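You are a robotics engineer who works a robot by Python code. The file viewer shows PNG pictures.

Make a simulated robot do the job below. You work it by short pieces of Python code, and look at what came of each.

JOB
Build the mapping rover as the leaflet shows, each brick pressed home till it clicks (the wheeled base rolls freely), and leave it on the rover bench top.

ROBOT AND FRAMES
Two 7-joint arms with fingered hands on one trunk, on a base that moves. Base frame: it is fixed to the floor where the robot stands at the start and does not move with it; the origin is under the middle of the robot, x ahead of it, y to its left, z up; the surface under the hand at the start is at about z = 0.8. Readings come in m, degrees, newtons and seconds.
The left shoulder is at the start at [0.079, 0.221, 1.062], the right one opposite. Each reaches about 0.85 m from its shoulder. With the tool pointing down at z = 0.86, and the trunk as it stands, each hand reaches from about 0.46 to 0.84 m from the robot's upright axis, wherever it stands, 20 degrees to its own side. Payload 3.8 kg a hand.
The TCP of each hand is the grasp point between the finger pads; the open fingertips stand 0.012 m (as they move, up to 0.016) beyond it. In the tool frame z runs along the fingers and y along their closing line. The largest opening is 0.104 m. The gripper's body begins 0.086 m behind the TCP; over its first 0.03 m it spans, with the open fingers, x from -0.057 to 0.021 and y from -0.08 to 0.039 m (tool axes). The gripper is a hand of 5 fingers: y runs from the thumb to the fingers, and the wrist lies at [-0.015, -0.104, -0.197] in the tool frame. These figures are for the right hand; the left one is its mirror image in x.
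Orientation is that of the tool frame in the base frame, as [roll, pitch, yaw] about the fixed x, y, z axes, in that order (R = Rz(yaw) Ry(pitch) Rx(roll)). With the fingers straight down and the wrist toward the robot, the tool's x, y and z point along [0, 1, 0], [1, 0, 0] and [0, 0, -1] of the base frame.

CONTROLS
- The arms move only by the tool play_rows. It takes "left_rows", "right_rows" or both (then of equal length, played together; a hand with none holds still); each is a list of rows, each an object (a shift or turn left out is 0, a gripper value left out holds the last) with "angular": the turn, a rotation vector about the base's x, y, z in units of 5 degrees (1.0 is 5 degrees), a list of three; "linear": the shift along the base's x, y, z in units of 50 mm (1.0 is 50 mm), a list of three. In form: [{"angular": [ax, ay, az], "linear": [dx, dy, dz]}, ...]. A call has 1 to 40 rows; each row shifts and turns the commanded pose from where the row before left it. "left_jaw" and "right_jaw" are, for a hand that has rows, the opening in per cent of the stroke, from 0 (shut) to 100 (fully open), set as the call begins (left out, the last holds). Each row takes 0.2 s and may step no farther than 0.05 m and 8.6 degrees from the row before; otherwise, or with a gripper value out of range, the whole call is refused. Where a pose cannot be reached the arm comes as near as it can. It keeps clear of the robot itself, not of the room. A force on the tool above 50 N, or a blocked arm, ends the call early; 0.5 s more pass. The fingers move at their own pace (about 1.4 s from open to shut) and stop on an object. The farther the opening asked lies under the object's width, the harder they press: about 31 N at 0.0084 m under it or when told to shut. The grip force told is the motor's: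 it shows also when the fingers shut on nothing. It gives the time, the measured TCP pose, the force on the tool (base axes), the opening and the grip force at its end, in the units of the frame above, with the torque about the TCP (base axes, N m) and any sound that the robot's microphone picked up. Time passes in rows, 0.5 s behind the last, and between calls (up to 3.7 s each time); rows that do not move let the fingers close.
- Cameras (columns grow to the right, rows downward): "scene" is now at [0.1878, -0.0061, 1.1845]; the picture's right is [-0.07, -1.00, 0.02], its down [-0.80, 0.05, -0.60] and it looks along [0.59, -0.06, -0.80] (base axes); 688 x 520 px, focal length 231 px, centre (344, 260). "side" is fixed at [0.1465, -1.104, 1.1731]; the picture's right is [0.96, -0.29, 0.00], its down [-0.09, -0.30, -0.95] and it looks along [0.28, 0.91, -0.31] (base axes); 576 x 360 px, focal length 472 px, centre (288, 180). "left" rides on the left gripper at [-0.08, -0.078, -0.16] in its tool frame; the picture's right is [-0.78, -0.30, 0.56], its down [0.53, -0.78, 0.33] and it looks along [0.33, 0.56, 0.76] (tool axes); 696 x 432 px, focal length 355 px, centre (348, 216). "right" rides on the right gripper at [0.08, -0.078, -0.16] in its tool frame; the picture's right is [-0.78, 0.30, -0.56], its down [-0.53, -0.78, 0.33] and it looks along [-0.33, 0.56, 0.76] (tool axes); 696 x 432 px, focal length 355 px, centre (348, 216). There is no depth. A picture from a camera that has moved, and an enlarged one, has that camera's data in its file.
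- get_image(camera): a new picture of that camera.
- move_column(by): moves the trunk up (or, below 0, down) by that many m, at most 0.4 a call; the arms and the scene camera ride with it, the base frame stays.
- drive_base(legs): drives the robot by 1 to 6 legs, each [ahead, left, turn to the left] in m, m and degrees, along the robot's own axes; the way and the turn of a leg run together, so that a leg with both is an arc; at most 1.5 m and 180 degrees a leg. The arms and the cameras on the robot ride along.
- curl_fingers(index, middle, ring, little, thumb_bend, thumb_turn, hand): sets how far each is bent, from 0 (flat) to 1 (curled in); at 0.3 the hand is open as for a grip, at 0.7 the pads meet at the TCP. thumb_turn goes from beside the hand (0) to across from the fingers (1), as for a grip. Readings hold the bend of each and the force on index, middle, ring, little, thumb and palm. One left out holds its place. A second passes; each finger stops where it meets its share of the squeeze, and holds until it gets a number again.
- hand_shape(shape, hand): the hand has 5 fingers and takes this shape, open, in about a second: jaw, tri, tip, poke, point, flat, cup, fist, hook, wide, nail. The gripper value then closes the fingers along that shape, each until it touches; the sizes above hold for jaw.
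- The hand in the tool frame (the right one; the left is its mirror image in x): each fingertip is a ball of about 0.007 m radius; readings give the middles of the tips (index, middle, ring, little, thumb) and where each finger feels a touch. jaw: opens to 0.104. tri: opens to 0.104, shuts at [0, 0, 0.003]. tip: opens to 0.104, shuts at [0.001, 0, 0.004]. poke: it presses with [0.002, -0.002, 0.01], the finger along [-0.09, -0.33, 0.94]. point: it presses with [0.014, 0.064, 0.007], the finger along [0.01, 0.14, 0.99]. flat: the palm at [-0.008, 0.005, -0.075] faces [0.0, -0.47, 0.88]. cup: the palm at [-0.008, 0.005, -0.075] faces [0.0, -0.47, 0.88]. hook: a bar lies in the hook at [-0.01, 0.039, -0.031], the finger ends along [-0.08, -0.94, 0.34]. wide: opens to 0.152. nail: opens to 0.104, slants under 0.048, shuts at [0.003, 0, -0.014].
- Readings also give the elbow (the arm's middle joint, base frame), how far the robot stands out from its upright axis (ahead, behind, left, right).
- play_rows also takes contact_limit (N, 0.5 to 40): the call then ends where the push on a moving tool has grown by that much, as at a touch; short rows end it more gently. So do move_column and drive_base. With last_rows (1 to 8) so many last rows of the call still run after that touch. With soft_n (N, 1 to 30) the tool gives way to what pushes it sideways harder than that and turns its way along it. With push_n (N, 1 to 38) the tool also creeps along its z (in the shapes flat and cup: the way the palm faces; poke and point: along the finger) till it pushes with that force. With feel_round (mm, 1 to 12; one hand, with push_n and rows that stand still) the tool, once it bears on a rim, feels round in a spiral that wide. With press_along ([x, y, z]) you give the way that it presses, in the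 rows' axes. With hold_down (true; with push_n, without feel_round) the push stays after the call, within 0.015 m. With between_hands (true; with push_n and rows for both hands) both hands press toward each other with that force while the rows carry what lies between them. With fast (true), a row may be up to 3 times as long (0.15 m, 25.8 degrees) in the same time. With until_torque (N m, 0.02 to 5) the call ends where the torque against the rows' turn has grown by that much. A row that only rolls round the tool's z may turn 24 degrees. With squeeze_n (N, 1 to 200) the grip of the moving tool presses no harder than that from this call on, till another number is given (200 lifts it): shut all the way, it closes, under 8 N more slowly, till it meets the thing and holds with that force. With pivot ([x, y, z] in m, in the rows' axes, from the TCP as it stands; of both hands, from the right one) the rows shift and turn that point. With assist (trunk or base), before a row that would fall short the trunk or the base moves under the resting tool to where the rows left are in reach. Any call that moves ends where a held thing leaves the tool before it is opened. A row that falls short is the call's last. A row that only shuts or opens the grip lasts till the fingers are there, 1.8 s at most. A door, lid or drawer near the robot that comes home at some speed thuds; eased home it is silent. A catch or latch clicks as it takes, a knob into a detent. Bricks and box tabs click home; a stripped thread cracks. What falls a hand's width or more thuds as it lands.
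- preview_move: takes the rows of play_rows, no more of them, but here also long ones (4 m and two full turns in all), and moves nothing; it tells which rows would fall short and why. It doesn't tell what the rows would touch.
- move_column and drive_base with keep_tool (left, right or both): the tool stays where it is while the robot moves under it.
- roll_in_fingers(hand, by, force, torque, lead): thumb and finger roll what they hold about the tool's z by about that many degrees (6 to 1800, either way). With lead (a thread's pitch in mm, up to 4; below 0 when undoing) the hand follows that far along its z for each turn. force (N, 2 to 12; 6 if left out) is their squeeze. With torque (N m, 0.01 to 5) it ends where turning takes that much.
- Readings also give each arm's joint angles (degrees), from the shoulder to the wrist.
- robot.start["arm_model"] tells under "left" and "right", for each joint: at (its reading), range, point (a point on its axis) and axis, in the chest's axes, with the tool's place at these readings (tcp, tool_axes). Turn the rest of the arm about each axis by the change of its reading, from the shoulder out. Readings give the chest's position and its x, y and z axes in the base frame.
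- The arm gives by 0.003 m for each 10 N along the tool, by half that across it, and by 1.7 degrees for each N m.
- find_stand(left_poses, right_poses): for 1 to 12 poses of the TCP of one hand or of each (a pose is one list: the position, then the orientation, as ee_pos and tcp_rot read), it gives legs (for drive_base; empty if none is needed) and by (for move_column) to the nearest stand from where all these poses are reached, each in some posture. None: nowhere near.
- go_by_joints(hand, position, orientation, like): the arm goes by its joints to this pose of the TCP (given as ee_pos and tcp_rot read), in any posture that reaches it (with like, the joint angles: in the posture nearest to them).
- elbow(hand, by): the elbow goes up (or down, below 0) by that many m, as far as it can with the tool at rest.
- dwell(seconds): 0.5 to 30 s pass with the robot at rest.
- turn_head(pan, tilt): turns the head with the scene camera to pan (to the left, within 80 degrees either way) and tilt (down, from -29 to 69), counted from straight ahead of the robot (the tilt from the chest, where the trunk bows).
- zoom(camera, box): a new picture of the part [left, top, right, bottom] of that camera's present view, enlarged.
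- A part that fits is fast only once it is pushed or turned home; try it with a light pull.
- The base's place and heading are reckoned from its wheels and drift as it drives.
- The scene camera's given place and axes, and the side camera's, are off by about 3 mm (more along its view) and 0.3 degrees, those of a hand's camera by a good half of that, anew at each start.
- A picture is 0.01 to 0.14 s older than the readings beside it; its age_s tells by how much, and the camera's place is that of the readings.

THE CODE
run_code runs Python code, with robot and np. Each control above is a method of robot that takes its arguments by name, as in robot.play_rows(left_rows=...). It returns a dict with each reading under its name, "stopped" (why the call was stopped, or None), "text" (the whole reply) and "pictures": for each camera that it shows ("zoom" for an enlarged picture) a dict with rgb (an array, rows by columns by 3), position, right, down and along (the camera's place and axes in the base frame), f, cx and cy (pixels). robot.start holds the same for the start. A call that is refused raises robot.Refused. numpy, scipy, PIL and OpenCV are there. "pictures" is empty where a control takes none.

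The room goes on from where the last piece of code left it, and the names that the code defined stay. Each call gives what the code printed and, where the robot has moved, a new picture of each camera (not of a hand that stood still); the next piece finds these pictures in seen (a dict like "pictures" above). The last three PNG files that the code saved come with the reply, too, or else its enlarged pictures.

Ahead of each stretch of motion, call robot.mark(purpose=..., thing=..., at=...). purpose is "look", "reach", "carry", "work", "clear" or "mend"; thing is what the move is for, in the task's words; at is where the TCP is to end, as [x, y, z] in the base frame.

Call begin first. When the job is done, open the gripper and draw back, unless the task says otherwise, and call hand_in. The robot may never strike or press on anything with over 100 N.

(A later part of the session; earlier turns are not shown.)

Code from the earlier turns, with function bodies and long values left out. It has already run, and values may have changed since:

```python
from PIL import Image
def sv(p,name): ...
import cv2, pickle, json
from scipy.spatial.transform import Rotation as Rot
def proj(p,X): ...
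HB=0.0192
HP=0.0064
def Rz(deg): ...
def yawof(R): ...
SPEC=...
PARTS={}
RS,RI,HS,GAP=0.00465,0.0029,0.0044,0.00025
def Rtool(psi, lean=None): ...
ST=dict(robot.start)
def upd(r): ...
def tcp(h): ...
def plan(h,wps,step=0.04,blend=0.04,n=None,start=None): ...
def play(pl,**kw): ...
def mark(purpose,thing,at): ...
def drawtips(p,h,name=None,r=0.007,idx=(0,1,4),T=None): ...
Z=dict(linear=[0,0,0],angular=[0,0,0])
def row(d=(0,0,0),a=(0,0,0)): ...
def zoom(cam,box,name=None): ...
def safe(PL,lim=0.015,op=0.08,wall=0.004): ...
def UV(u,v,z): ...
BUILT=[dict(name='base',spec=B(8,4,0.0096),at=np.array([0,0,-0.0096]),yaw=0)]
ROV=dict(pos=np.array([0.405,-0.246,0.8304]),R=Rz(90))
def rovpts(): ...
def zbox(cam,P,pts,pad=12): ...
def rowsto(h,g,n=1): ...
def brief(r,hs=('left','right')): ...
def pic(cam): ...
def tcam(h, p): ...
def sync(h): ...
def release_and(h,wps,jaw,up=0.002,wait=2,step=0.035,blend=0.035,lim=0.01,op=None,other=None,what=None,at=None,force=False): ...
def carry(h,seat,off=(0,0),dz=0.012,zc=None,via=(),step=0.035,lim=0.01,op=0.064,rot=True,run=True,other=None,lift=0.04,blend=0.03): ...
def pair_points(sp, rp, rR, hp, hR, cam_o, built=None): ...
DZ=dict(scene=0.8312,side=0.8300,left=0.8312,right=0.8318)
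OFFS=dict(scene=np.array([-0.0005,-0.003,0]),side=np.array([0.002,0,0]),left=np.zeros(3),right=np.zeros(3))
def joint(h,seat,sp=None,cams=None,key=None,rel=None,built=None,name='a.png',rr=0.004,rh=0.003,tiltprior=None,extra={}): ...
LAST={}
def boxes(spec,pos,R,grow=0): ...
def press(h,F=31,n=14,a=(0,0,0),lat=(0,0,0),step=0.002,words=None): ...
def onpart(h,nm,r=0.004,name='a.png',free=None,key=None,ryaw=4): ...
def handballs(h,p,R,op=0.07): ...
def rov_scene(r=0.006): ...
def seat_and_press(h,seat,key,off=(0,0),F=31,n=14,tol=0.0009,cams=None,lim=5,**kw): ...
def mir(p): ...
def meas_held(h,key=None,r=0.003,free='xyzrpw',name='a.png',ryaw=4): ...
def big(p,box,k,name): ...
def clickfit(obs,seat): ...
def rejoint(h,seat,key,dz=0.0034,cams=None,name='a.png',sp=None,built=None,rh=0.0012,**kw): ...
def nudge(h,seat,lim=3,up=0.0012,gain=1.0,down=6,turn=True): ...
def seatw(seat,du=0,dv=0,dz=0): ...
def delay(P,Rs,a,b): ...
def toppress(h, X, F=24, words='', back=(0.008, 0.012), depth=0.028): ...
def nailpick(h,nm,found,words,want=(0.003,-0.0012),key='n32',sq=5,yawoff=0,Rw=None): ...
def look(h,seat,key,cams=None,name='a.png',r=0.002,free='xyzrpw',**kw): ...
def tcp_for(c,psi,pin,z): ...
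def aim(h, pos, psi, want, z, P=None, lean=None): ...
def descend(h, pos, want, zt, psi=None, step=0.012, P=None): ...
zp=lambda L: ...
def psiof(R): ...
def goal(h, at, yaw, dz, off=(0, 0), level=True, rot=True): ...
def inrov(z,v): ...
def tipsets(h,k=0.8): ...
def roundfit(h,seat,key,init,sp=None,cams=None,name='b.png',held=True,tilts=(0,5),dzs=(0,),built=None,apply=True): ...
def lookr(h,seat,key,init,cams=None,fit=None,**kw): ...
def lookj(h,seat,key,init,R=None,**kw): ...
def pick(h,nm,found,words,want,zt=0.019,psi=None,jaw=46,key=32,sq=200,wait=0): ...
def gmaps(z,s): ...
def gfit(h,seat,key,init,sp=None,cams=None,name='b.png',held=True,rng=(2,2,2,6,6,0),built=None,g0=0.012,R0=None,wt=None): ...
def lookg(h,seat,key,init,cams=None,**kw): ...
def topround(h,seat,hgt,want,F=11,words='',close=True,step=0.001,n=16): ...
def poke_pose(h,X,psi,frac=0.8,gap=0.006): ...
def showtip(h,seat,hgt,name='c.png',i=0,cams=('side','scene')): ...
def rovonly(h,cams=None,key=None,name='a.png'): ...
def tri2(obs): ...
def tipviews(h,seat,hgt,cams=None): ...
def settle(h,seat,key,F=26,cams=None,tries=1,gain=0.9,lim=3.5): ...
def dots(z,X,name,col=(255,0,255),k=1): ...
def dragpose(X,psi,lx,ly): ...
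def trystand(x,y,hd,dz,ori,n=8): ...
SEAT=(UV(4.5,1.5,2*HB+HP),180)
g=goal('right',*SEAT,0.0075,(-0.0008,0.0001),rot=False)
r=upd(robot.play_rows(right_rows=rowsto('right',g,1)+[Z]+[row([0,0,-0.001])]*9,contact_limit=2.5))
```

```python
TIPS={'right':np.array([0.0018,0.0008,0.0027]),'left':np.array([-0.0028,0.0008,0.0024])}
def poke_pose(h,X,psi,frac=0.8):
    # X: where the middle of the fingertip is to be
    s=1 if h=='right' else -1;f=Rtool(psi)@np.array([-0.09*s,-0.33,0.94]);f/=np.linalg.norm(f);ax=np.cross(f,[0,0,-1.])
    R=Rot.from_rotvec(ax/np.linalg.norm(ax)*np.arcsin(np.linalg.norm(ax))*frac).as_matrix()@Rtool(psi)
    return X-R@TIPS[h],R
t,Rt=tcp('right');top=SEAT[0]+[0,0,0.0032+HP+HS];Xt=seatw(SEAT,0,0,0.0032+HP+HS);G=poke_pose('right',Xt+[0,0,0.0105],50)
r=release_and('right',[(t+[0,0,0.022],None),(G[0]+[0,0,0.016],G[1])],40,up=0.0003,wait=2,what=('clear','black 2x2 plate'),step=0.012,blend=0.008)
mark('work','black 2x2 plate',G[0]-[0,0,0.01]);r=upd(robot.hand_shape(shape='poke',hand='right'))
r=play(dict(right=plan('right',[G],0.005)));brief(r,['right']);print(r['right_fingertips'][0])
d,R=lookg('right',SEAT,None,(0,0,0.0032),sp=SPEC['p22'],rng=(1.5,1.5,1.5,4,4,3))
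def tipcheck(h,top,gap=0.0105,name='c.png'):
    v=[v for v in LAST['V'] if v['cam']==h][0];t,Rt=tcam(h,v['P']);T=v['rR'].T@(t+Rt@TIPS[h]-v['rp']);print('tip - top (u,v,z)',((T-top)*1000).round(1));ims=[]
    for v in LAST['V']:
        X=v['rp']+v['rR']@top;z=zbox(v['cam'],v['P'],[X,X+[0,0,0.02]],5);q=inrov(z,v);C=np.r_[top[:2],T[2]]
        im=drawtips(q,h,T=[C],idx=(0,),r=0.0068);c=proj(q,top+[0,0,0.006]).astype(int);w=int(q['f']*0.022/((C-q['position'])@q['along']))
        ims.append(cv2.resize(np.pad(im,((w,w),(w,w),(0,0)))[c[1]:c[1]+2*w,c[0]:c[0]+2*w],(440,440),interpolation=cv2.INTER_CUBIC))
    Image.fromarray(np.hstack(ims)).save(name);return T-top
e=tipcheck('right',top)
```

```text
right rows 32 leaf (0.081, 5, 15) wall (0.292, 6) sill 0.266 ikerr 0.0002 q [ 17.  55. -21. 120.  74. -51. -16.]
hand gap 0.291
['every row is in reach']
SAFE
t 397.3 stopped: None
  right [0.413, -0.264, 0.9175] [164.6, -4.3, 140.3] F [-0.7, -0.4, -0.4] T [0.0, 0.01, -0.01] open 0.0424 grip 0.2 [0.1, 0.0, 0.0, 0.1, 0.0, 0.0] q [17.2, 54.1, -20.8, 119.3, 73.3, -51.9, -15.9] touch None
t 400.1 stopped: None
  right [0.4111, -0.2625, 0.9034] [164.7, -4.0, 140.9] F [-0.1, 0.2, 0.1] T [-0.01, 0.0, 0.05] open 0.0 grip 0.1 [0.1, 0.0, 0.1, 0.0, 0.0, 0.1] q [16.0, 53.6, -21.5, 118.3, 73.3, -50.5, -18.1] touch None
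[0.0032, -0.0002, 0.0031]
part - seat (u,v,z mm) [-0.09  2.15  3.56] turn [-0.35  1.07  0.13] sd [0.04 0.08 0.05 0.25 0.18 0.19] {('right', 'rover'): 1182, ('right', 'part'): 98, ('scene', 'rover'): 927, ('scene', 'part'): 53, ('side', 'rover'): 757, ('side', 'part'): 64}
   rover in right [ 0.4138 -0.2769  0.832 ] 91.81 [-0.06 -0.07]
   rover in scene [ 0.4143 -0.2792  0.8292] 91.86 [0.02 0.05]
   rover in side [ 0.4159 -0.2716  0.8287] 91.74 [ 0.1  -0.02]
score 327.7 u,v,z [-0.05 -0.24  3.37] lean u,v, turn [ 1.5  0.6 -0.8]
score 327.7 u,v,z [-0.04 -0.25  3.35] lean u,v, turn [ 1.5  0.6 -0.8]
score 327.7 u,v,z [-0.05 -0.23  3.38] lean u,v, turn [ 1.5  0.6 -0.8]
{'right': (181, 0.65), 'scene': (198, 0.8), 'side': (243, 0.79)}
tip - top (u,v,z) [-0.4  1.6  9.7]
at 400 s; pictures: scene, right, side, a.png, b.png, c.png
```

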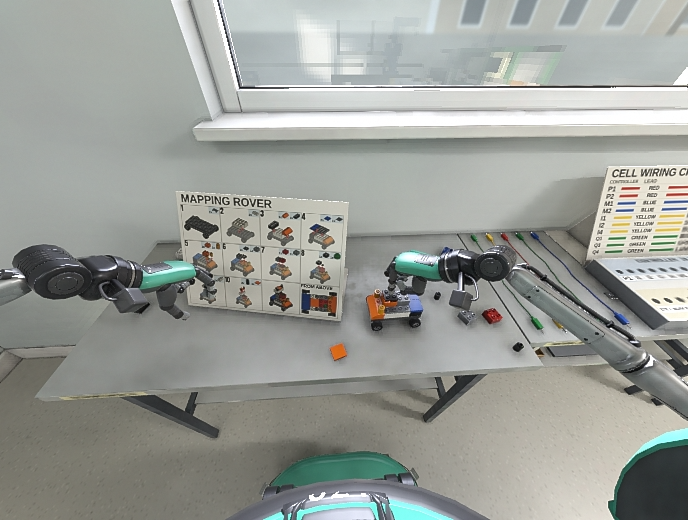

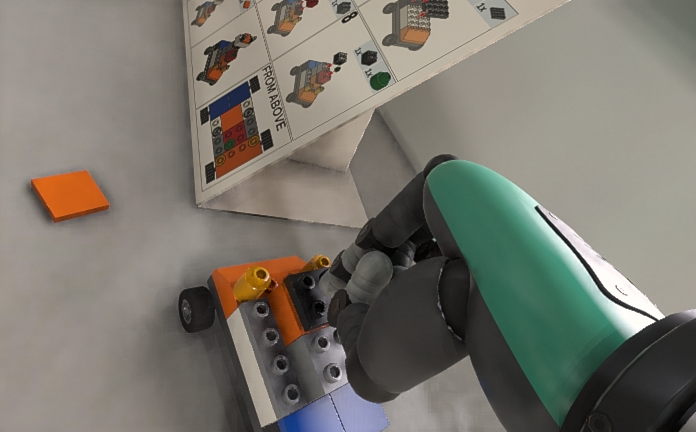

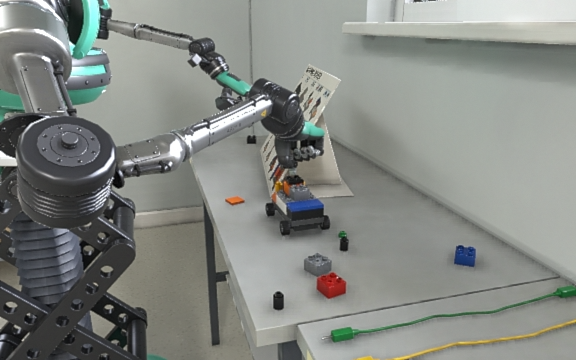

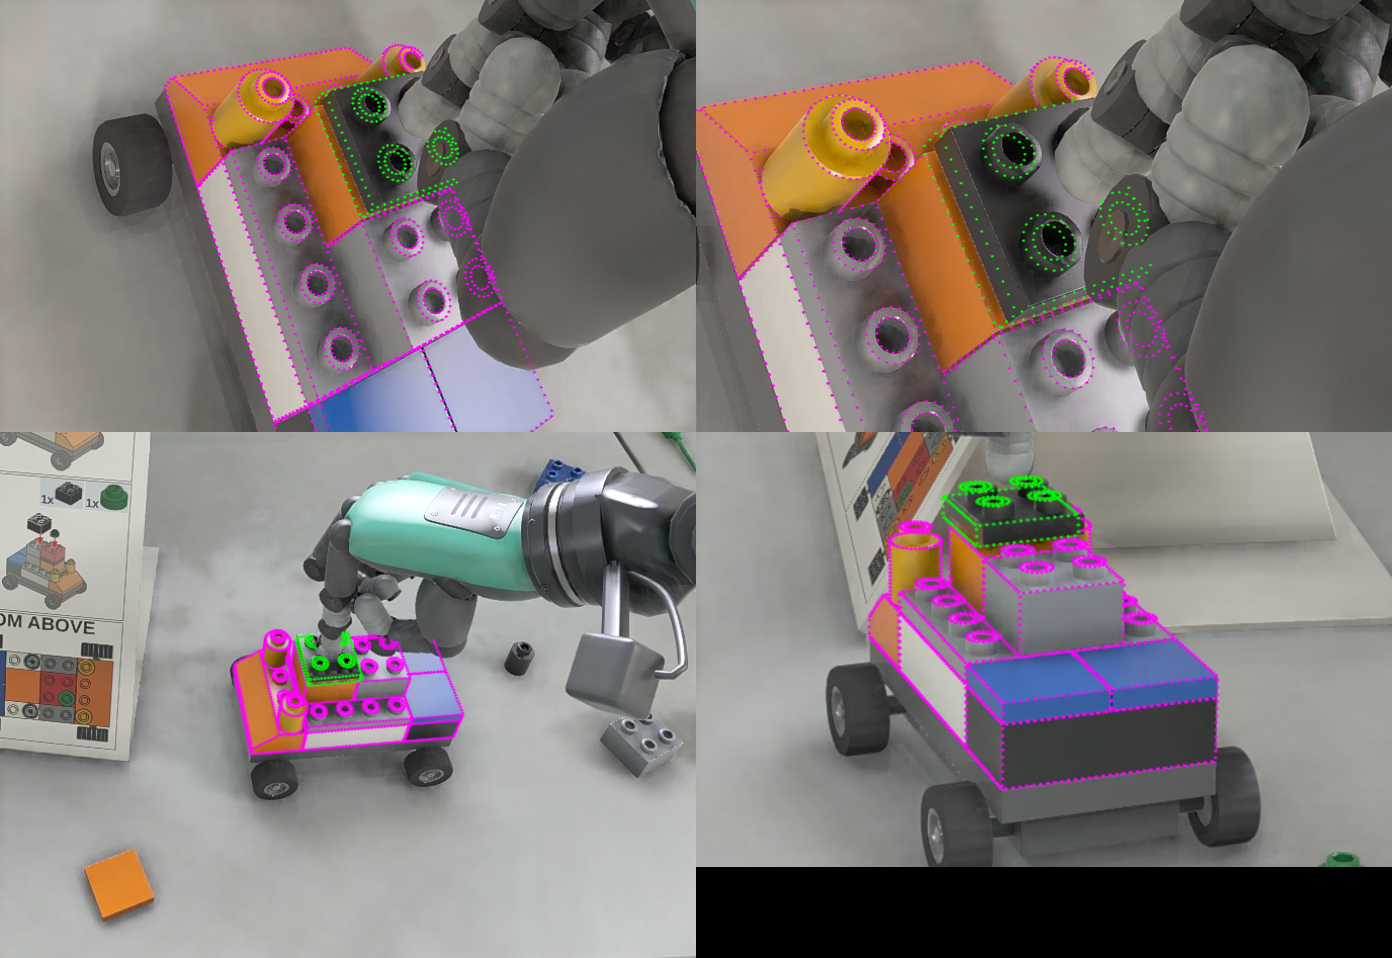

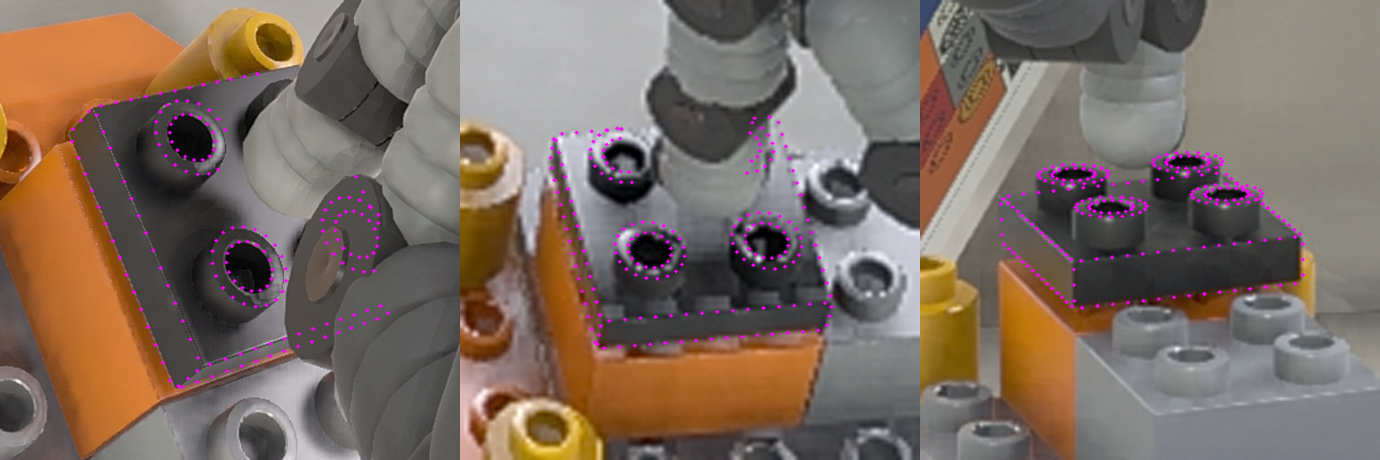

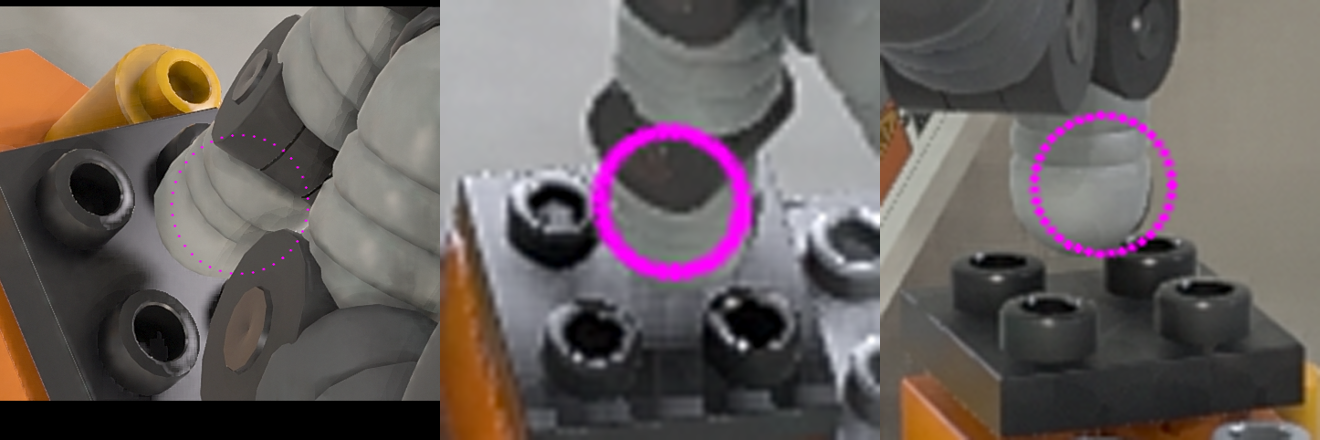

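```python
def pokepress(h,dd,F,words,n=14,step=0.002,fast=0.004):
    mark('work',words,tcp(h)[0]+dd-[0,0,0.01])
    r=upd(robot.play_rows(**{h+'_rows':[row(dd+[0,0,-fast*0.4]),row([0,0,-fast*0.6])]+[row([0,0,-step])]*n},contact_limit=F));brief(r,[h]);print(r[h+'_fingertips'][0]);return r
ROV['R']=Rz(yawof(ROV['R']))
r=pokepress('right',ROV['R']@np.array([0.0006,-0.0019,0]),25,'black 2x2 plate')
d,R=lookg('right',SEAT,None,(0,0,0.0008),sp=SPEC['p22'],rng=(1.5,1.5,2,4,4,3))
```

```text
t 403.4 stopped: stopped in row 14 (right hand): the force on the tool changed by as much as was asked; the commanded pose now lies on the row's line, as far along as the tool got
  right [0.4137, -0.2617, 0.8918] [163.8, -4.4, 140.8] F [-2.0, -0.3, 4.9] T [0.03, 0.0, 0.02] open 0.0 grip 0.1 [4.5, 0.1, 0.0, 0.1, 0.0, 0.0] q [15.3, 52.8, -22.0, 116.9, 73.6, -48.9, -19.8] touch [[0.004, 0.0038, 0.0101], None, None, None, None]
  + heard : click
[0.0022, 0.0019, 0.0027]
part - seat (u,v,z mm) [-1.97  0.44  0.61] turn [ 1.5   0.89 -0.77] sd [0.06 0.07 0.06 0.2  0.21 0.2 ] {('right', 'rover'): 743, ('right', 'part'): 72, ('scene', 'rover'): 897, ('scene', 'part'): 50, ('side', 'rover'): 743, ('side', 'part'): 87}
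   rover in right [ 0.4127 -0.2738  0.8332] 91.64 [ 0.21 -0.25]
   rover in scene [ 0.4147 -0.2756  0.8286] 91.77 [0.11 0.03]
   rover in side [ 0.4158 -0.2688  0.8287] 91.73 [ 0.05 -0.02]
score 293.8 u,v,z [-0.95  1.49  0.14] lean u,v, turn [-0.4 -0.9  2. ]
score 292.1 u,v,z [-1.4   1.09 -0.03] lean u,v, turn [ 1.3  1.4 -2.6]
score 292.0 u,v,z [-0.59  0.18 -1.14] lean u,v, turn [ 2.7 -0.5 -0.4]
{'right': (167, 0.63), 'scene': (194, 0.75), 'side': (243, 0.69)}
at 404 s; pictures: scene, right, side, a.png, b.png
```

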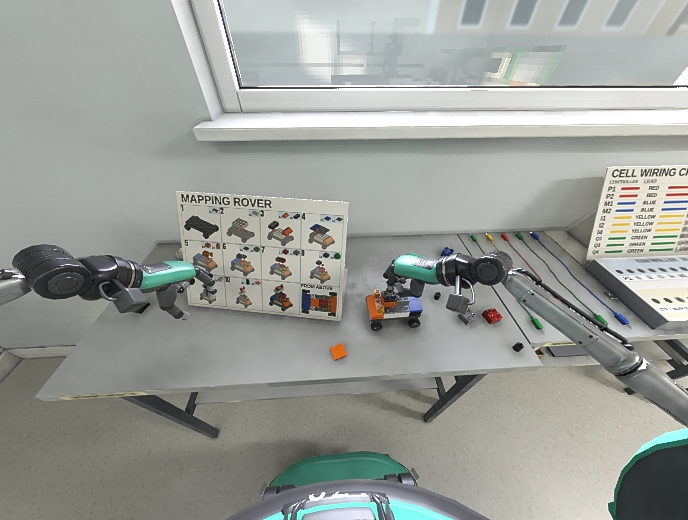

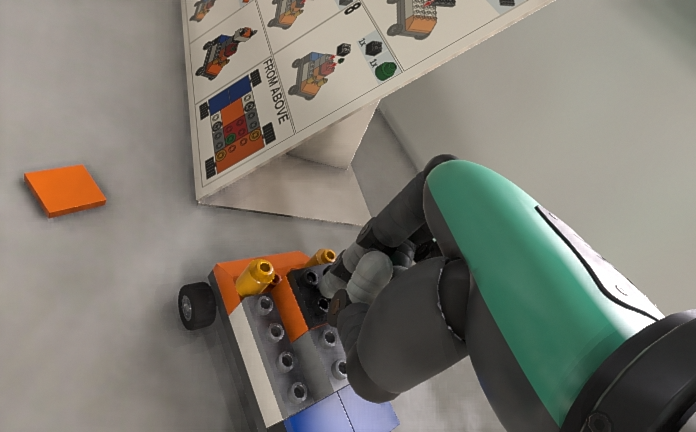

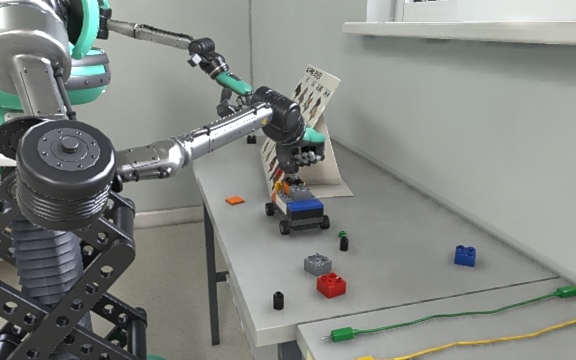

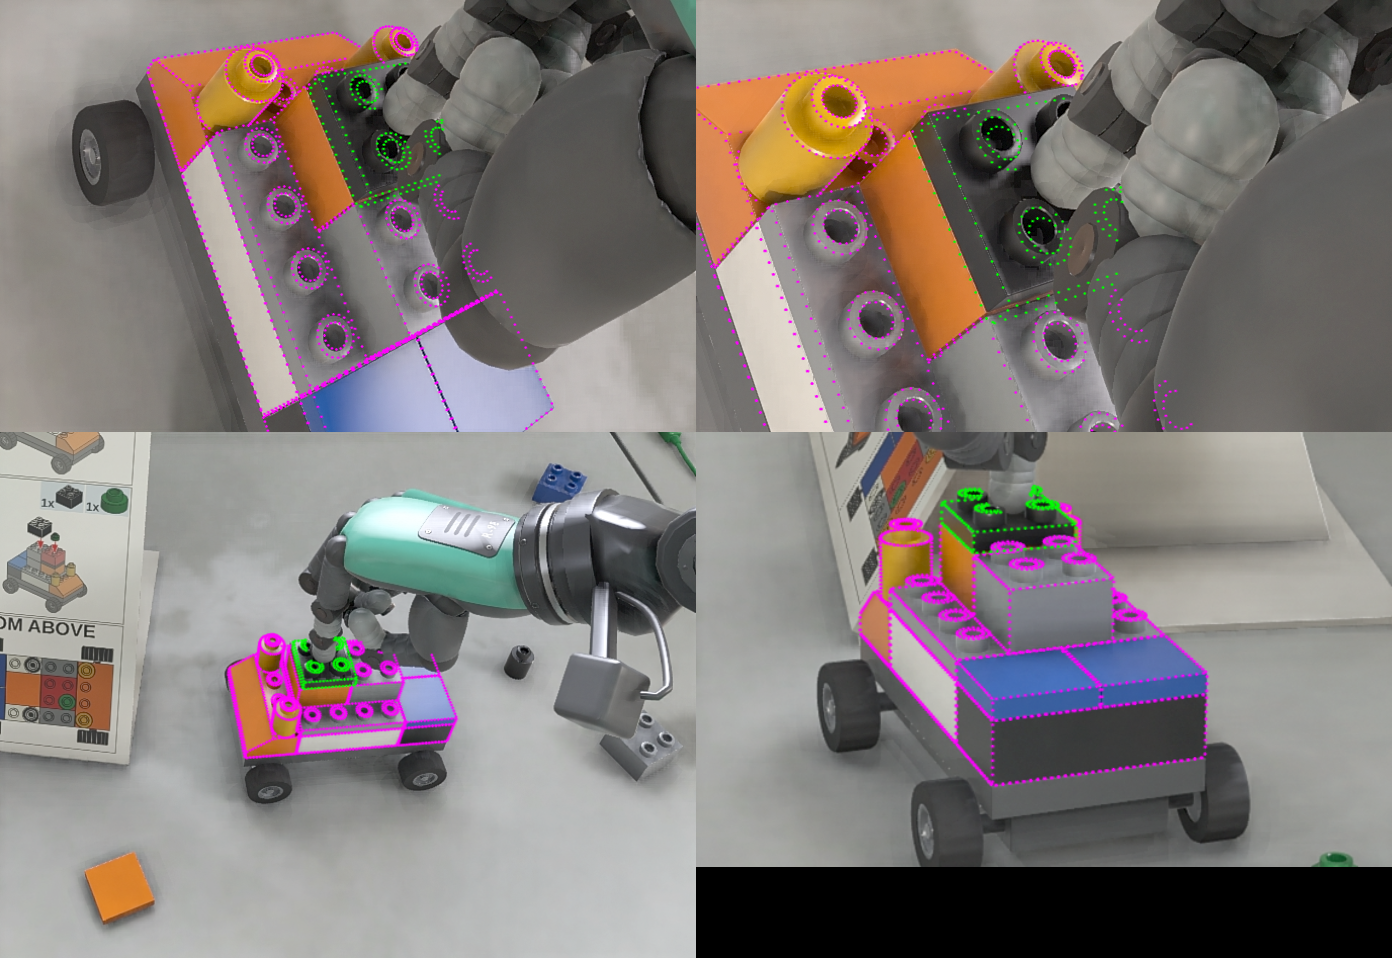

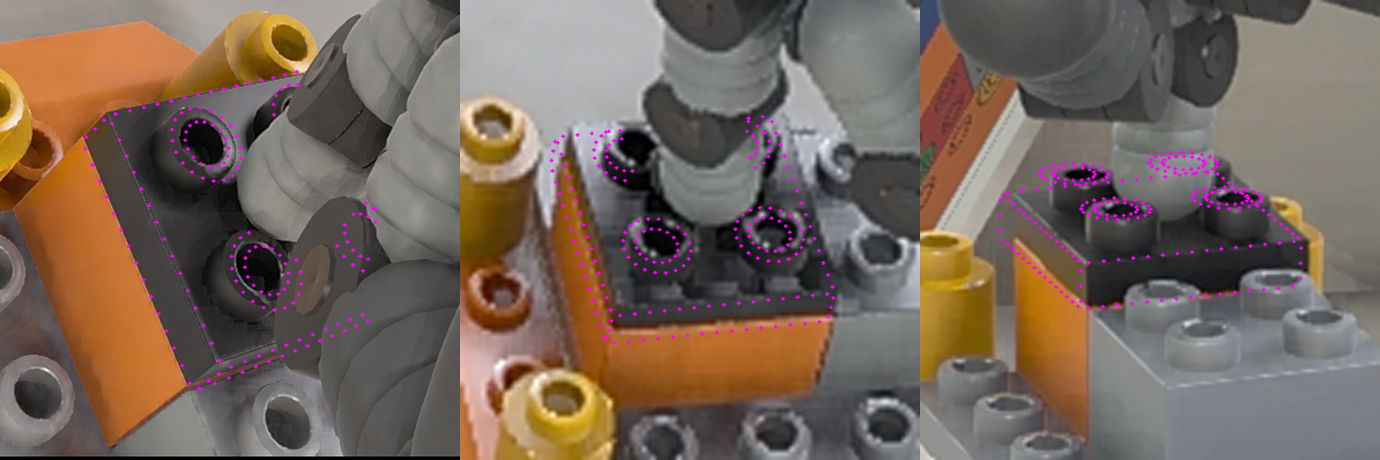

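```python
import inspect
for c in ['scene','side','right']:
    P=pic(c);Image.fromarray(P['rgb']).save(c+'.png')
print(tcp('right'),ST['right_joint angles'])
print(PARTS)
print(SPEC)
for b in BUILT: print(b['name'],b['at'],b['yaw'])
print(ROV,OFFS,DZ,TIPS)
```

```text
152, 146],
        [150, 152, 146]],

       [[200, 200, 195],
        [199, 198, 194],
        [202, 200, 198],
        ...,
        [148, 149, 144],
        [148, 149, 144],
        [150, 152, 146]],

       [[200, 199, 189],
        [201, 199, 192],
        [200, 198, 192],
        ...,
        [149, 149, 144],
        [147, 149, 143],
        [148, 151, 145]]], shape=(520, 688, 3), dtype=uint8), ('g', 2.0): (array([[[ 0.0391,  0.0366,  0.0582],
        [ 0.1128,  0.0925,  0.1516],
        [ 0.1647,  0.1046,  0.1804],
        ...,
        [-0.0763,  0.0698, -0.161 ],
        [-0.1071, -0.0262, -0.1865],
        [-0.0497, -0.0256, -0.0828]],

       [[ 0.0331,  0.0317,  0.0534],
        [ 0.0951,  0.0795,  0.1387],
        [ 0.1378,  0.0883,  0.1654],
        ...,
        [-0.0836,  0.0702, -0.1565],
        [-0.1038, -0.0179, -0.1733],
        [-0.0466, -0.0209, -0.0757]],

       [[ 0.0229,  0.0258,  0.0489],
        [ 0.0648,  0.0637,  0.1264],
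        [ 0.091 ,  0.0686,  0.152 ],
        ...,
        [-0.0965,  0.0644, -0.1452],
        [-0.0995, -0.0101, -0.1491],
        [-0.0419, -0.0155, -0.0632]],

       ...,

       [[-0.5852, -0.5037, -0.3617],
        [-1.8341, -1.5931, -1.2068],
        [-3.1731, -2.7919, -2.2618],
        ...,
        [ 0.5852,  0.7331,  0.5829],
        [ 0.4464,  0.5772,  0.4364],
        [ 0.1693,  0.2219,  0.1648]],

       [[-0.1612, -0.1089,  0.0826],
        [-0.6254, -0.4559,  0.0617],
        [-1.3817, -1.0782, -0.376 ],
        ...,
        [ 0.4971,  0.6975,  0.5459],
        [ 0.3741,  0.5587,  0.4123],
        [ 0.1408,  0.2164,  0.1565]],

       [[ 0.0809,  0.1149,  0.3396],
        [ 0.0988,  0.2231,  0.8287],
        [-0.2184,  0.0351,  0.8522],
        ...,
        [ 0.438 ,  0.6662,  0.5149],
        [ 0.3253,  0.5404,  0.3906],
        [ 0.1216,  0.2106,  0.1488]]], shape=(520, 688, 3), dtype=float32), array([[[ 0.0589,  0.0096, -0.0603],
        [ 0.0527,  0.0042, -0.0658],
        [ 0.0409, -0.0045, -0.0746],
        ...,
        [-0.1069, -0.0293, -0.0799],
        [-0.1073, -0.0258, -0.0749],
        [-0.105 , -0.0213, -0.069 ]],

       [[ 0.1603,  0.005 , -0.1664],
        [ 0.1432, -0.0068, -0.1775],
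        [ 0.1107, -0.0262, -0.1951],
        ...,
        [-0.286 , -0.077 , -0.2075],
        [-0.2883, -0.0716, -0.1927],
        [-0.2828, -0.0624, -0.1763]],

       [[ 0.2203, -0.048 , -0.2348],
        [ 0.1978, -0.0571, -0.239 ],
        [ 0.1543, -0.072 , -0.2454],
        ...,
        [-0.3627, -0.0907, -0.2496],
        [-0.3664, -0.0933, -0.2252],
        [-0.3603, -0.088 , -0.2014]],

       ...,

       [[ 9.6987,  9.4041,  8.1924],
        [10.6051, 10.2551,  9.1389],
        [12.2014, 11.7705, 10.8142],
        ...,
        [-0.6394, -0.5836, -0.6667],
        [-0.722 , -0.6012, -0.6895],
        [-0.7744, -0.6072, -0.7004]],

       [[ 5.821 ,  5.6385,  4.5936],
        [ 6.5143,  6.2853,  5.3249],
        [ 7.8448,  7.5471,  6.7277],
        ...,
        [-0.4267, -0.3645, -0.4429],
        [-0.5022, -0.3954, -0.4768],
        [-0.5503, -0.4099, -0.4955]],

       [[ 1.8935,  1.8302,  1.4111],
        [ 2.1457,  2.0645,  1.6799],
        [ 2.6529,  2.545 ,  2.2179],
        ...,
        [-0.1491, -0.1233, -0.1548],
        [-0.1797, -0.138 , -0.1705],
        [-0.1991, -0.1452, -0.1793]]], shape=(520, 688, 3), dtype=float32)), ('g', 1.0): (array([[[-0.0053,  0.0378, -0.0068],
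        [ 0.0887,  0.1463,  0.1651],
        [ 0.1717,  0.1639,  0.2807],
        ...,
        [-0.0372, -0.005 , -0.1359],
        [-0.3135, -0.3401, -0.4271],
        [-0.2285, -0.2361, -0.3088]],

       [[-0.0552,  0.0019,  0.0069],
        [ 0.0123,  0.082 ,  0.1255],
        [ 0.1698,  0.1415,  0.2053],
        ...,
        [-0.0992, -0.0367, -0.2301],
        [-0.2421, -0.2524, -0.3684],
        [-0.1475, -0.1424, -0.2047]],

       [[-0.0482, -0.0196,  0.0073],
        [ 0.029 ,  0.0361,  0.0996],
        [ 0.1562,  0.0956,  0.1202],
        ...,
        [-0.1102,  0.0021, -0.2279],
        [-0.1115, -0.0992, -0.1973],
        [-0.0288, -0.0259, -0.058 ]],

       ...,

       [[ 0.1637,  0.1954,  0.2934],
        [ 1.0064,  1.1376,  1.3484],
        [ 0.4451,  0.6898,  0.9073],
        ...,
        [ 0.416 ,  0.5601,  0.4087],
        [ 0.5084,  0.6801,  0.5202],
        [ 0.2342,  0.3071,  0.2409]],

       [[ 0.1193,  0.0325,  0.2805],
        [ 0.8645,  0.7756,  1.2909],
        [ 1.5538,  1.6759,  2.1633],
        ...,
        [ 0.288 ,  0.4735,  0.3143],
        [ 0.3272,  0.6549,  0.4451],
        [ 0.1901,  0.3529,  0.2573]],

       [[ 0.101 , -0.0349,  0.3555],
        [ 0.5043,  0.3184,  1.1023],
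        [ 1.1156,  1.1621,  1.9223],
        ...,
        [ 0.1479,  0.3859,  0.2013],
        [ 0.124 ,  0.5983,  0.3745],
        [ 0.1261,  0.3592,  0.2694]]], shape=(520, 688, 3), dtype=float32), array([[[ 0.1768,  0.121 , -0.0227],
        [ 0.1117,  0.0826, -0.0288],
        [ 0.0641,  0.045 , -0.0828],
        ...,
        [-0.0599, -0.0159, -0.0624],
        [-0.0728, -0.0237, -0.1058],
        [-0.0197,  0.032 , -0.0504]],

       [[ 0.1663,  0.151 , -0.1182],
        [ 0.1218,  0.0913, -0.1196],
        [ 0.1085,  0.0485, -0.1825],
        ...,
        [-0.2208, -0.0975, -0.2236],
        [-0.1916, -0.0302, -0.2084],
        [-0.0551,  0.1356, -0.0427]],

       [[ 0.0577,  0.018 , -0.1073],
        [ 0.1138,  0.0138, -0.1278],
        [ 0.1078, -0.0482, -0.1846],
        ...,
        [-0.5211, -0.2222, -0.4245],
        [-0.4579, -0.1327, -0.2933],
        [-0.3097, -0.0219, -0.104 ]],

       ...,

       [[ 5.6034,  5.7259,  4.5466],
        [ 5.7179,  5.637 ,  4.6358],
        [ 6.925 ,  6.6585,  5.8743],
        ...,
        [-0.3248, -0.3066, -0.3707],
        [-0.4797, -0.3522, -0.4593],
        [-0.5898, -0.3253, -0.4986]],

       [[ 0.9708,  0.9339, -0.7205],
        [ 0.7721,  0.5911, -0.7835],
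        [ 0.4237,  0.0952, -0.9454],
        ...,
        [-0.2132, -0.2626, -0.2963],
        [-0.4208, -0.3522, -0.4118],
        [-0.5559, -0.3453, -0.4237]],

       [[-0.133 , -0.2251, -1.0474],
        [-0.2266, -0.3461, -1.0356],
        [-0.6182, -0.7762, -1.3034],
        ...,
        [-0.0527, -0.0812, -0.1076],
        [-0.1841, -0.1335, -0.1779],
        [-0.2862, -0.1598, -0.1973]]], shape=(520, 688, 3), dtype=float32))}}, 'base': {'k': 'base', 'pos': array([0.5812, 0.3758, 0.8285]), 'yaw': np.float64(-88.47387444713907)}, 'black24': {'k': 'w24', 'pos': array([ 0.7065, -0.187 ,  0.8   ]), 'yaw': 87.5}, 'bplate': {'k': 'p22', 'pos': array([ 0.6359, -0.2898,  0.8   ]), 'yaw': np.float64(-8.401313454707637)}, 'whiteC': {'k': 'w24', 'pos': array([0.674, 0.357, 0.8  ]), 'yaw': -102.1}}
{'w24': {'kind': 'box', 'nx': 4, 'ny': 2, 'h': 0.0192}, 'b22': {'kind': 'box', 'nx': 2, 'ny': 2, 'h': 0.0192}, 'p22': {'kind': 'box', 'nx': 2, 'ny': 2, 'h': 0.0064}, 't22': {'kind': 'box', 'nx': 2, 'ny': 2, 'h': 0.0064, 'studs': False}, 'p44': {'kind': 'box', 'nx': 4, 'ny': 4, 'h': 0.0064}, 'r1': {'kind': 'round', 'nx': 1, 'ny': 1, 'h': 0.0192}, 'rp': {'kind': 'round', 'nx': 1, 'ny': 1, 'h': 0.0064}, 'slope': {'kind': 'slope', 'nx': 2, 'ny': 4, 'h': 0.0192}}
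base [ 0.      0.     -0.0096] 0
whiteB [ 0.    -0.016  0.   ] 0
whiteA [0.    0.016 0.   ] 0
slope [0.048 0.    0.   ] 0
black24 [-0.048  0.     0.   ] -90
btile1 [-0.048  -0.016   0.0192] -90
btile2 [-0.048   0.016   0.0192] 180
plate [0.     0.     0.0192] -90
amber2 [0.04   0.024  0.0192] 0
amber1 [ 0.04   -0.024   0.0192] 0
orange [0.016  0.     0.0256] 0
grey1 [-0.016   0.      0.0256] 0
{'pos': array([ 0.4127, -0.2738,  0.8332]), 'R': array([[-0.0286, -0.9996,  0.0037],
       [ 0.9996, -0.0286, -0.0043],
       [ 0.0044,  0.0036,  1.    ]])} {'scene': array([ 0.0015, -0.002 ,  0.    ]), 'side': array([0.003, 0.001, 0.   ]), 'left': array([0., 0., 0.]), 'right': array([0., 0., 0.])} {'scene': 0.83, 'side': 0.8298, 'left': 0.8312, 'right': 0.8318} {'right': array([0.0018, 0.0008, 0.0027]), 'left': array([-0.0028,  0.0008,  0.0024])}
at 404 s; pictures: scene.png, side.png, right.png
```

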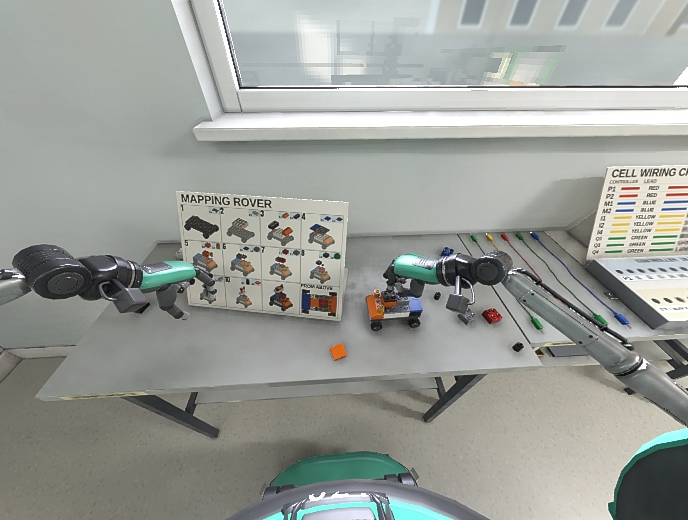

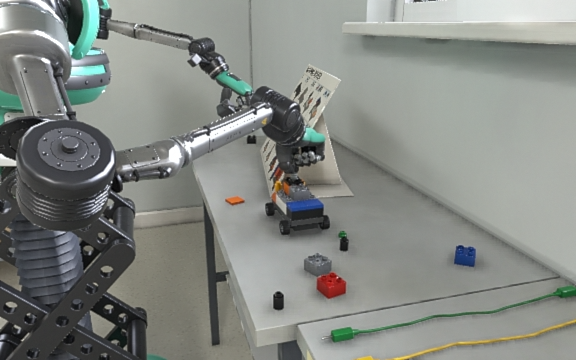

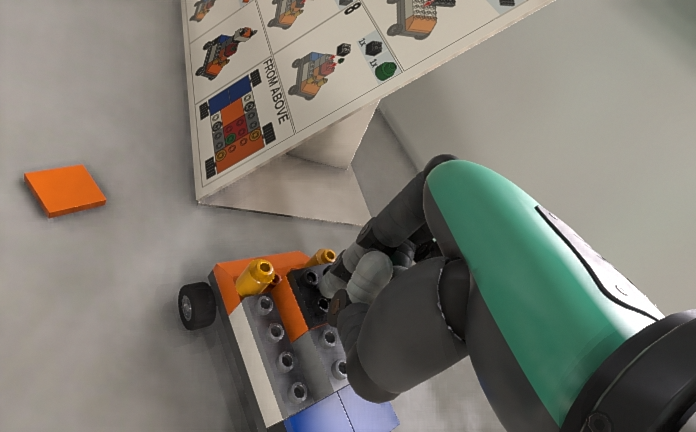

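```python
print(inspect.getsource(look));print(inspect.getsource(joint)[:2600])
print({k:(v['k'],np.round(v['pos'],4).tolist(),round(float(v['yaw']),1)) for k,v in PARTS.items()})
z=zoom('scene',[185,240,357,370]);Image.fromarray(cv2.resize(z['rgb'],None,fx=1.6,fy=1.6,interpolation=cv2.INTER_CUBIC)).save('a.png')
z=zoom('right',[180,0,470,180]);Image.fromarray(cv2.resize(z['rgb'],None,fx=1.6,fy=1.6,interpolation=cv2.INTER_CUBIC)).save('b.png')
```

```text
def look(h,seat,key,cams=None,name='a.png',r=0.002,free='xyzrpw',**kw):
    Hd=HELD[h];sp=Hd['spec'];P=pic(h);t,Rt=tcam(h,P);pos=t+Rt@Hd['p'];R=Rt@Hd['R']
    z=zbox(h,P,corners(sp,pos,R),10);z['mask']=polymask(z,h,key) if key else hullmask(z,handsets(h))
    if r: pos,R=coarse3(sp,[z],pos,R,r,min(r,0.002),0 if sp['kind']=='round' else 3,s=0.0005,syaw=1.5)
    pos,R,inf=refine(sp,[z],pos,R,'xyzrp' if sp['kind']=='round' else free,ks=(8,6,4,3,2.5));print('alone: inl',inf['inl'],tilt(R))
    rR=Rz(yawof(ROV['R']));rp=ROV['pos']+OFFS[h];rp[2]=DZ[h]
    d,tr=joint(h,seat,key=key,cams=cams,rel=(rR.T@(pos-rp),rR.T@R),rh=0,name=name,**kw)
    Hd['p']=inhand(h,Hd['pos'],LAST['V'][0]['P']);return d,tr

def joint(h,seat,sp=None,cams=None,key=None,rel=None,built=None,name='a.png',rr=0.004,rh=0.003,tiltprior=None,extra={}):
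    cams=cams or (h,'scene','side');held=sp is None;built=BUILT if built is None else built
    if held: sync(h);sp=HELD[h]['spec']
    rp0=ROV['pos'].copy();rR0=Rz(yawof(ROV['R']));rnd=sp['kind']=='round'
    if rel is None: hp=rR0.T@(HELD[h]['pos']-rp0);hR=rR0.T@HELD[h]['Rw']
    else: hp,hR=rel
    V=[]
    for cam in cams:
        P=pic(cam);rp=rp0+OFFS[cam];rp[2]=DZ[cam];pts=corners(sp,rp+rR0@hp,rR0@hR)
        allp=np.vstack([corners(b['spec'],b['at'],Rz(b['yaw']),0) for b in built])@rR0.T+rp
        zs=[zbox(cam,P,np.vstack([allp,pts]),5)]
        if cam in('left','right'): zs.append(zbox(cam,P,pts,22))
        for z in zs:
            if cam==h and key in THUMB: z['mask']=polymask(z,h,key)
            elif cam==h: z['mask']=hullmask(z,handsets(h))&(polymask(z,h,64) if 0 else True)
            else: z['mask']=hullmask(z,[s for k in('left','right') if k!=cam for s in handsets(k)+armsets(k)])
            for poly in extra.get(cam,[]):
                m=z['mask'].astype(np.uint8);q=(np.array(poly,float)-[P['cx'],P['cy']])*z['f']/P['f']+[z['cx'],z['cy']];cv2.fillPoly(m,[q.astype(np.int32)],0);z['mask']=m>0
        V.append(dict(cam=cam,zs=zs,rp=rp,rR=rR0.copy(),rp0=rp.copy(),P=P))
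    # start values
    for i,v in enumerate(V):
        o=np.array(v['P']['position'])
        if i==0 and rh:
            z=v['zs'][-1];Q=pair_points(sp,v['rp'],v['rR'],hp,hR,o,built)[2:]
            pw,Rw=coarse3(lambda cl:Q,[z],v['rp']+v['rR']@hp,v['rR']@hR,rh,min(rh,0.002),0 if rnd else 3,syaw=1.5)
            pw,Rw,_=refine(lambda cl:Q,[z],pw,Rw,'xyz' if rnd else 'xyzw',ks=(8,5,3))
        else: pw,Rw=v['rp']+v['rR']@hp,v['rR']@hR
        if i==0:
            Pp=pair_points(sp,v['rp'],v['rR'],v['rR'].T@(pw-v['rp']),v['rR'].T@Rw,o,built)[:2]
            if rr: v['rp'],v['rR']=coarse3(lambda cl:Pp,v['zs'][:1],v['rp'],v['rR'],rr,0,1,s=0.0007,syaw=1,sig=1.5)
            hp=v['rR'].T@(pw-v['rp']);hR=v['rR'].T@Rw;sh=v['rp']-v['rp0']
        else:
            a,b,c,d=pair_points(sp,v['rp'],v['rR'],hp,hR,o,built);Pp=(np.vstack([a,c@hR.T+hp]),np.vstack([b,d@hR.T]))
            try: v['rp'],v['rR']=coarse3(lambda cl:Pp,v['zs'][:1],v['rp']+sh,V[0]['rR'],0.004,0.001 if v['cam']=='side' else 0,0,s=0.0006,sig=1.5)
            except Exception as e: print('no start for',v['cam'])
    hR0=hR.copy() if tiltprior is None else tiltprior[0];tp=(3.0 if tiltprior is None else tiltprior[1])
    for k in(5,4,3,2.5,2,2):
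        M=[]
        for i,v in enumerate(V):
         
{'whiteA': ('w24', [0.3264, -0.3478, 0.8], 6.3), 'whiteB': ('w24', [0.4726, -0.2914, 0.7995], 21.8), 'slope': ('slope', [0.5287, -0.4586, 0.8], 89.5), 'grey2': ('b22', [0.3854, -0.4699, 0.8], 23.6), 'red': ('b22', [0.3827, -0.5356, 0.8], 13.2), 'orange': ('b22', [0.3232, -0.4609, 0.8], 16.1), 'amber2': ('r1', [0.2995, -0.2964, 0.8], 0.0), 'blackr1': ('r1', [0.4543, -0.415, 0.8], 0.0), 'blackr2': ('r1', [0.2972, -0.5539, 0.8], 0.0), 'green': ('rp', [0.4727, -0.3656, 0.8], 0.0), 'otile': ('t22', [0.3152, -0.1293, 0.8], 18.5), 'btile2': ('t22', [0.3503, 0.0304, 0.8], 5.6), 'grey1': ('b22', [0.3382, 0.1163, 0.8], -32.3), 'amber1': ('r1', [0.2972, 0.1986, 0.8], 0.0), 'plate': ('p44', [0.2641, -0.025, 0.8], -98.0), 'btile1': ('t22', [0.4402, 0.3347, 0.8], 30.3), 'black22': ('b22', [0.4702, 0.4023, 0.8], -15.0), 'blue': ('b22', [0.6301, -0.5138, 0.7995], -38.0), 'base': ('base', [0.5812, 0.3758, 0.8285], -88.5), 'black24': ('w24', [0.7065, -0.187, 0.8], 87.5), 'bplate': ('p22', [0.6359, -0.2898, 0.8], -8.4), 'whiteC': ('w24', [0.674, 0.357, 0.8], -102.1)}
at 404 s; pictures: a.png, b.png
```

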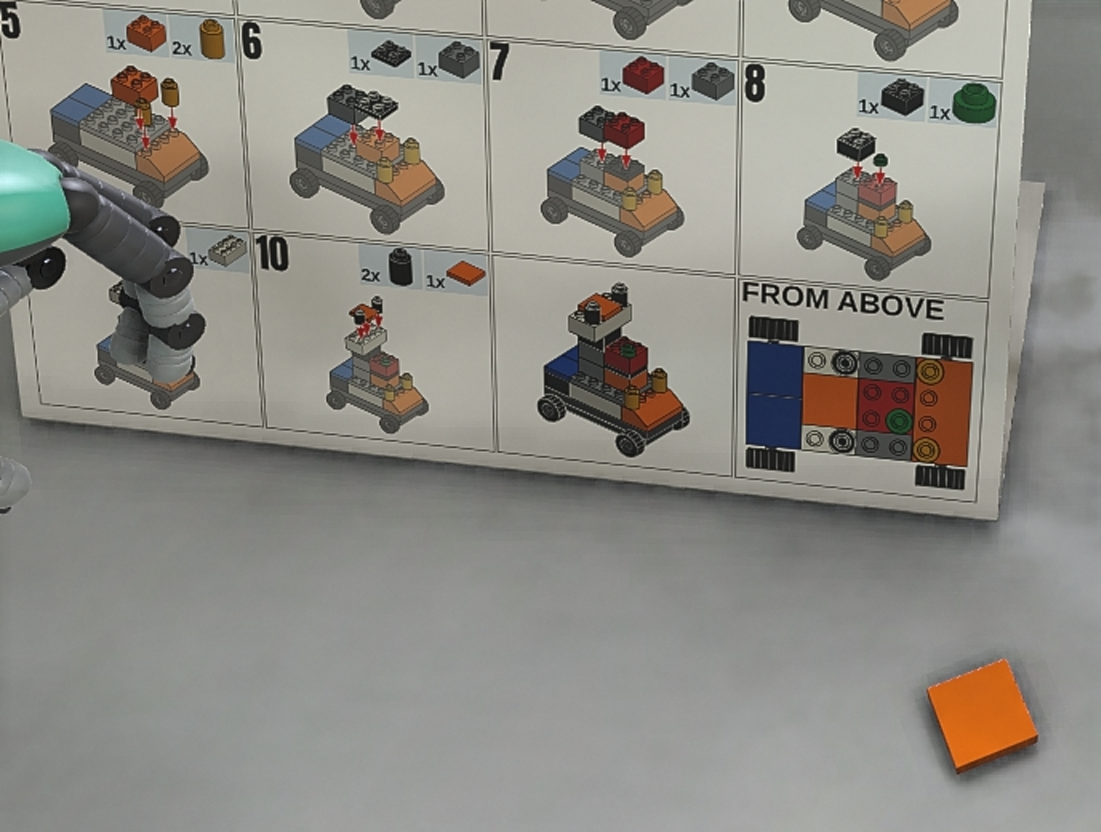

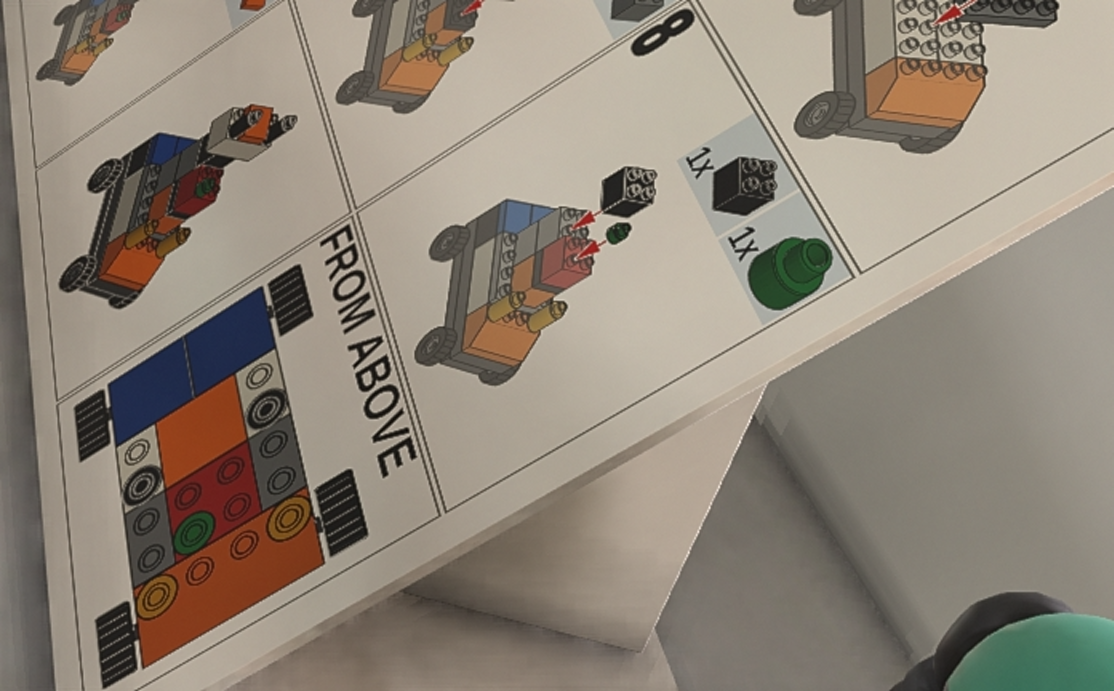

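```python
t,Rt=tcp('right');g=tcp_for(PARTS['grey2']['pos'],23.6,(0.001,0),0.858)
PL={'right':plan('right',[(t+[0,0,0.04],Rt),(np.r_[g[0][:2]+[0.003,0.03],0.915],Rtool(25)),g],0.035,0.03)}
if safe(PL,op=0.06):
    mark('reach','second grey 2x2 brick',g[0]);r=play(PL);brief(r,['right'])
    r=upd(robot.hand_shape(shape='tri',hand='right'));brief(r,['right'])
    BUILT.append(dict(name='bplate',spec=SPEC['p22'],at=SEAT[0].copy(),yaw=0))
    z=rov_scene();o=onpart('right','grey2')
    for c,n in(('side','b.png'),('scene','c.png')):
        P=pic(c);z=zbox(c,P,rovpts(),6);sv(z,n)
```

```text
right rows 11 leaf (0.069, 0, 0) wall (0.29, 9) sill 0.261 ikerr 0.0002 q [-21.  71.  11. 116.  69. -47.  -3.]
hand gap 0.338
['every row is in reach']
SAFE
t 407.0 stopped: None
  right [0.386, -0.4732, 0.8565] [-179.2, 0.0, 113.5] F [0.4, -0.4, -0.7] T [0.02, 0.03, -0.01] open 0.0 grip 0.0 [0.0, 0.0, 0.1, 0.0, 0.0, 0.0] q [-19.4, 71.2, 9.8, 115.5, 69.3, -47.4, -2.9] touch None
t 407.9 stopped: None
  right [0.3859, -0.4729, 0.8568] [-179.3, 0.1, 113.5] F [-0.4, -0.3, -0.5] T [-0.01, 0.01, -0.01] open 0.0965 grip 0.1 [0.0, 0.1, 0.1, 0.1, 0.0, 0.0] q [-19.4, 71.2, 9.8, 115.6, 69.2, -47.4, -2.8] touch None
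rover/scene [ 0.4137 -0.2776  0.83  ] yaw 91.83 tilt [0. 0.] inl 0.66 1462 sd [0.04 0.04 0.06]
right grey2 [ 0.3875 -0.4706  0.7992] yaw 23.5 in tool [ 0.6  2.1 58.2] inl 0.65
at 409 s; pictures: scene, right, side, a.png, b.png, c.png
```

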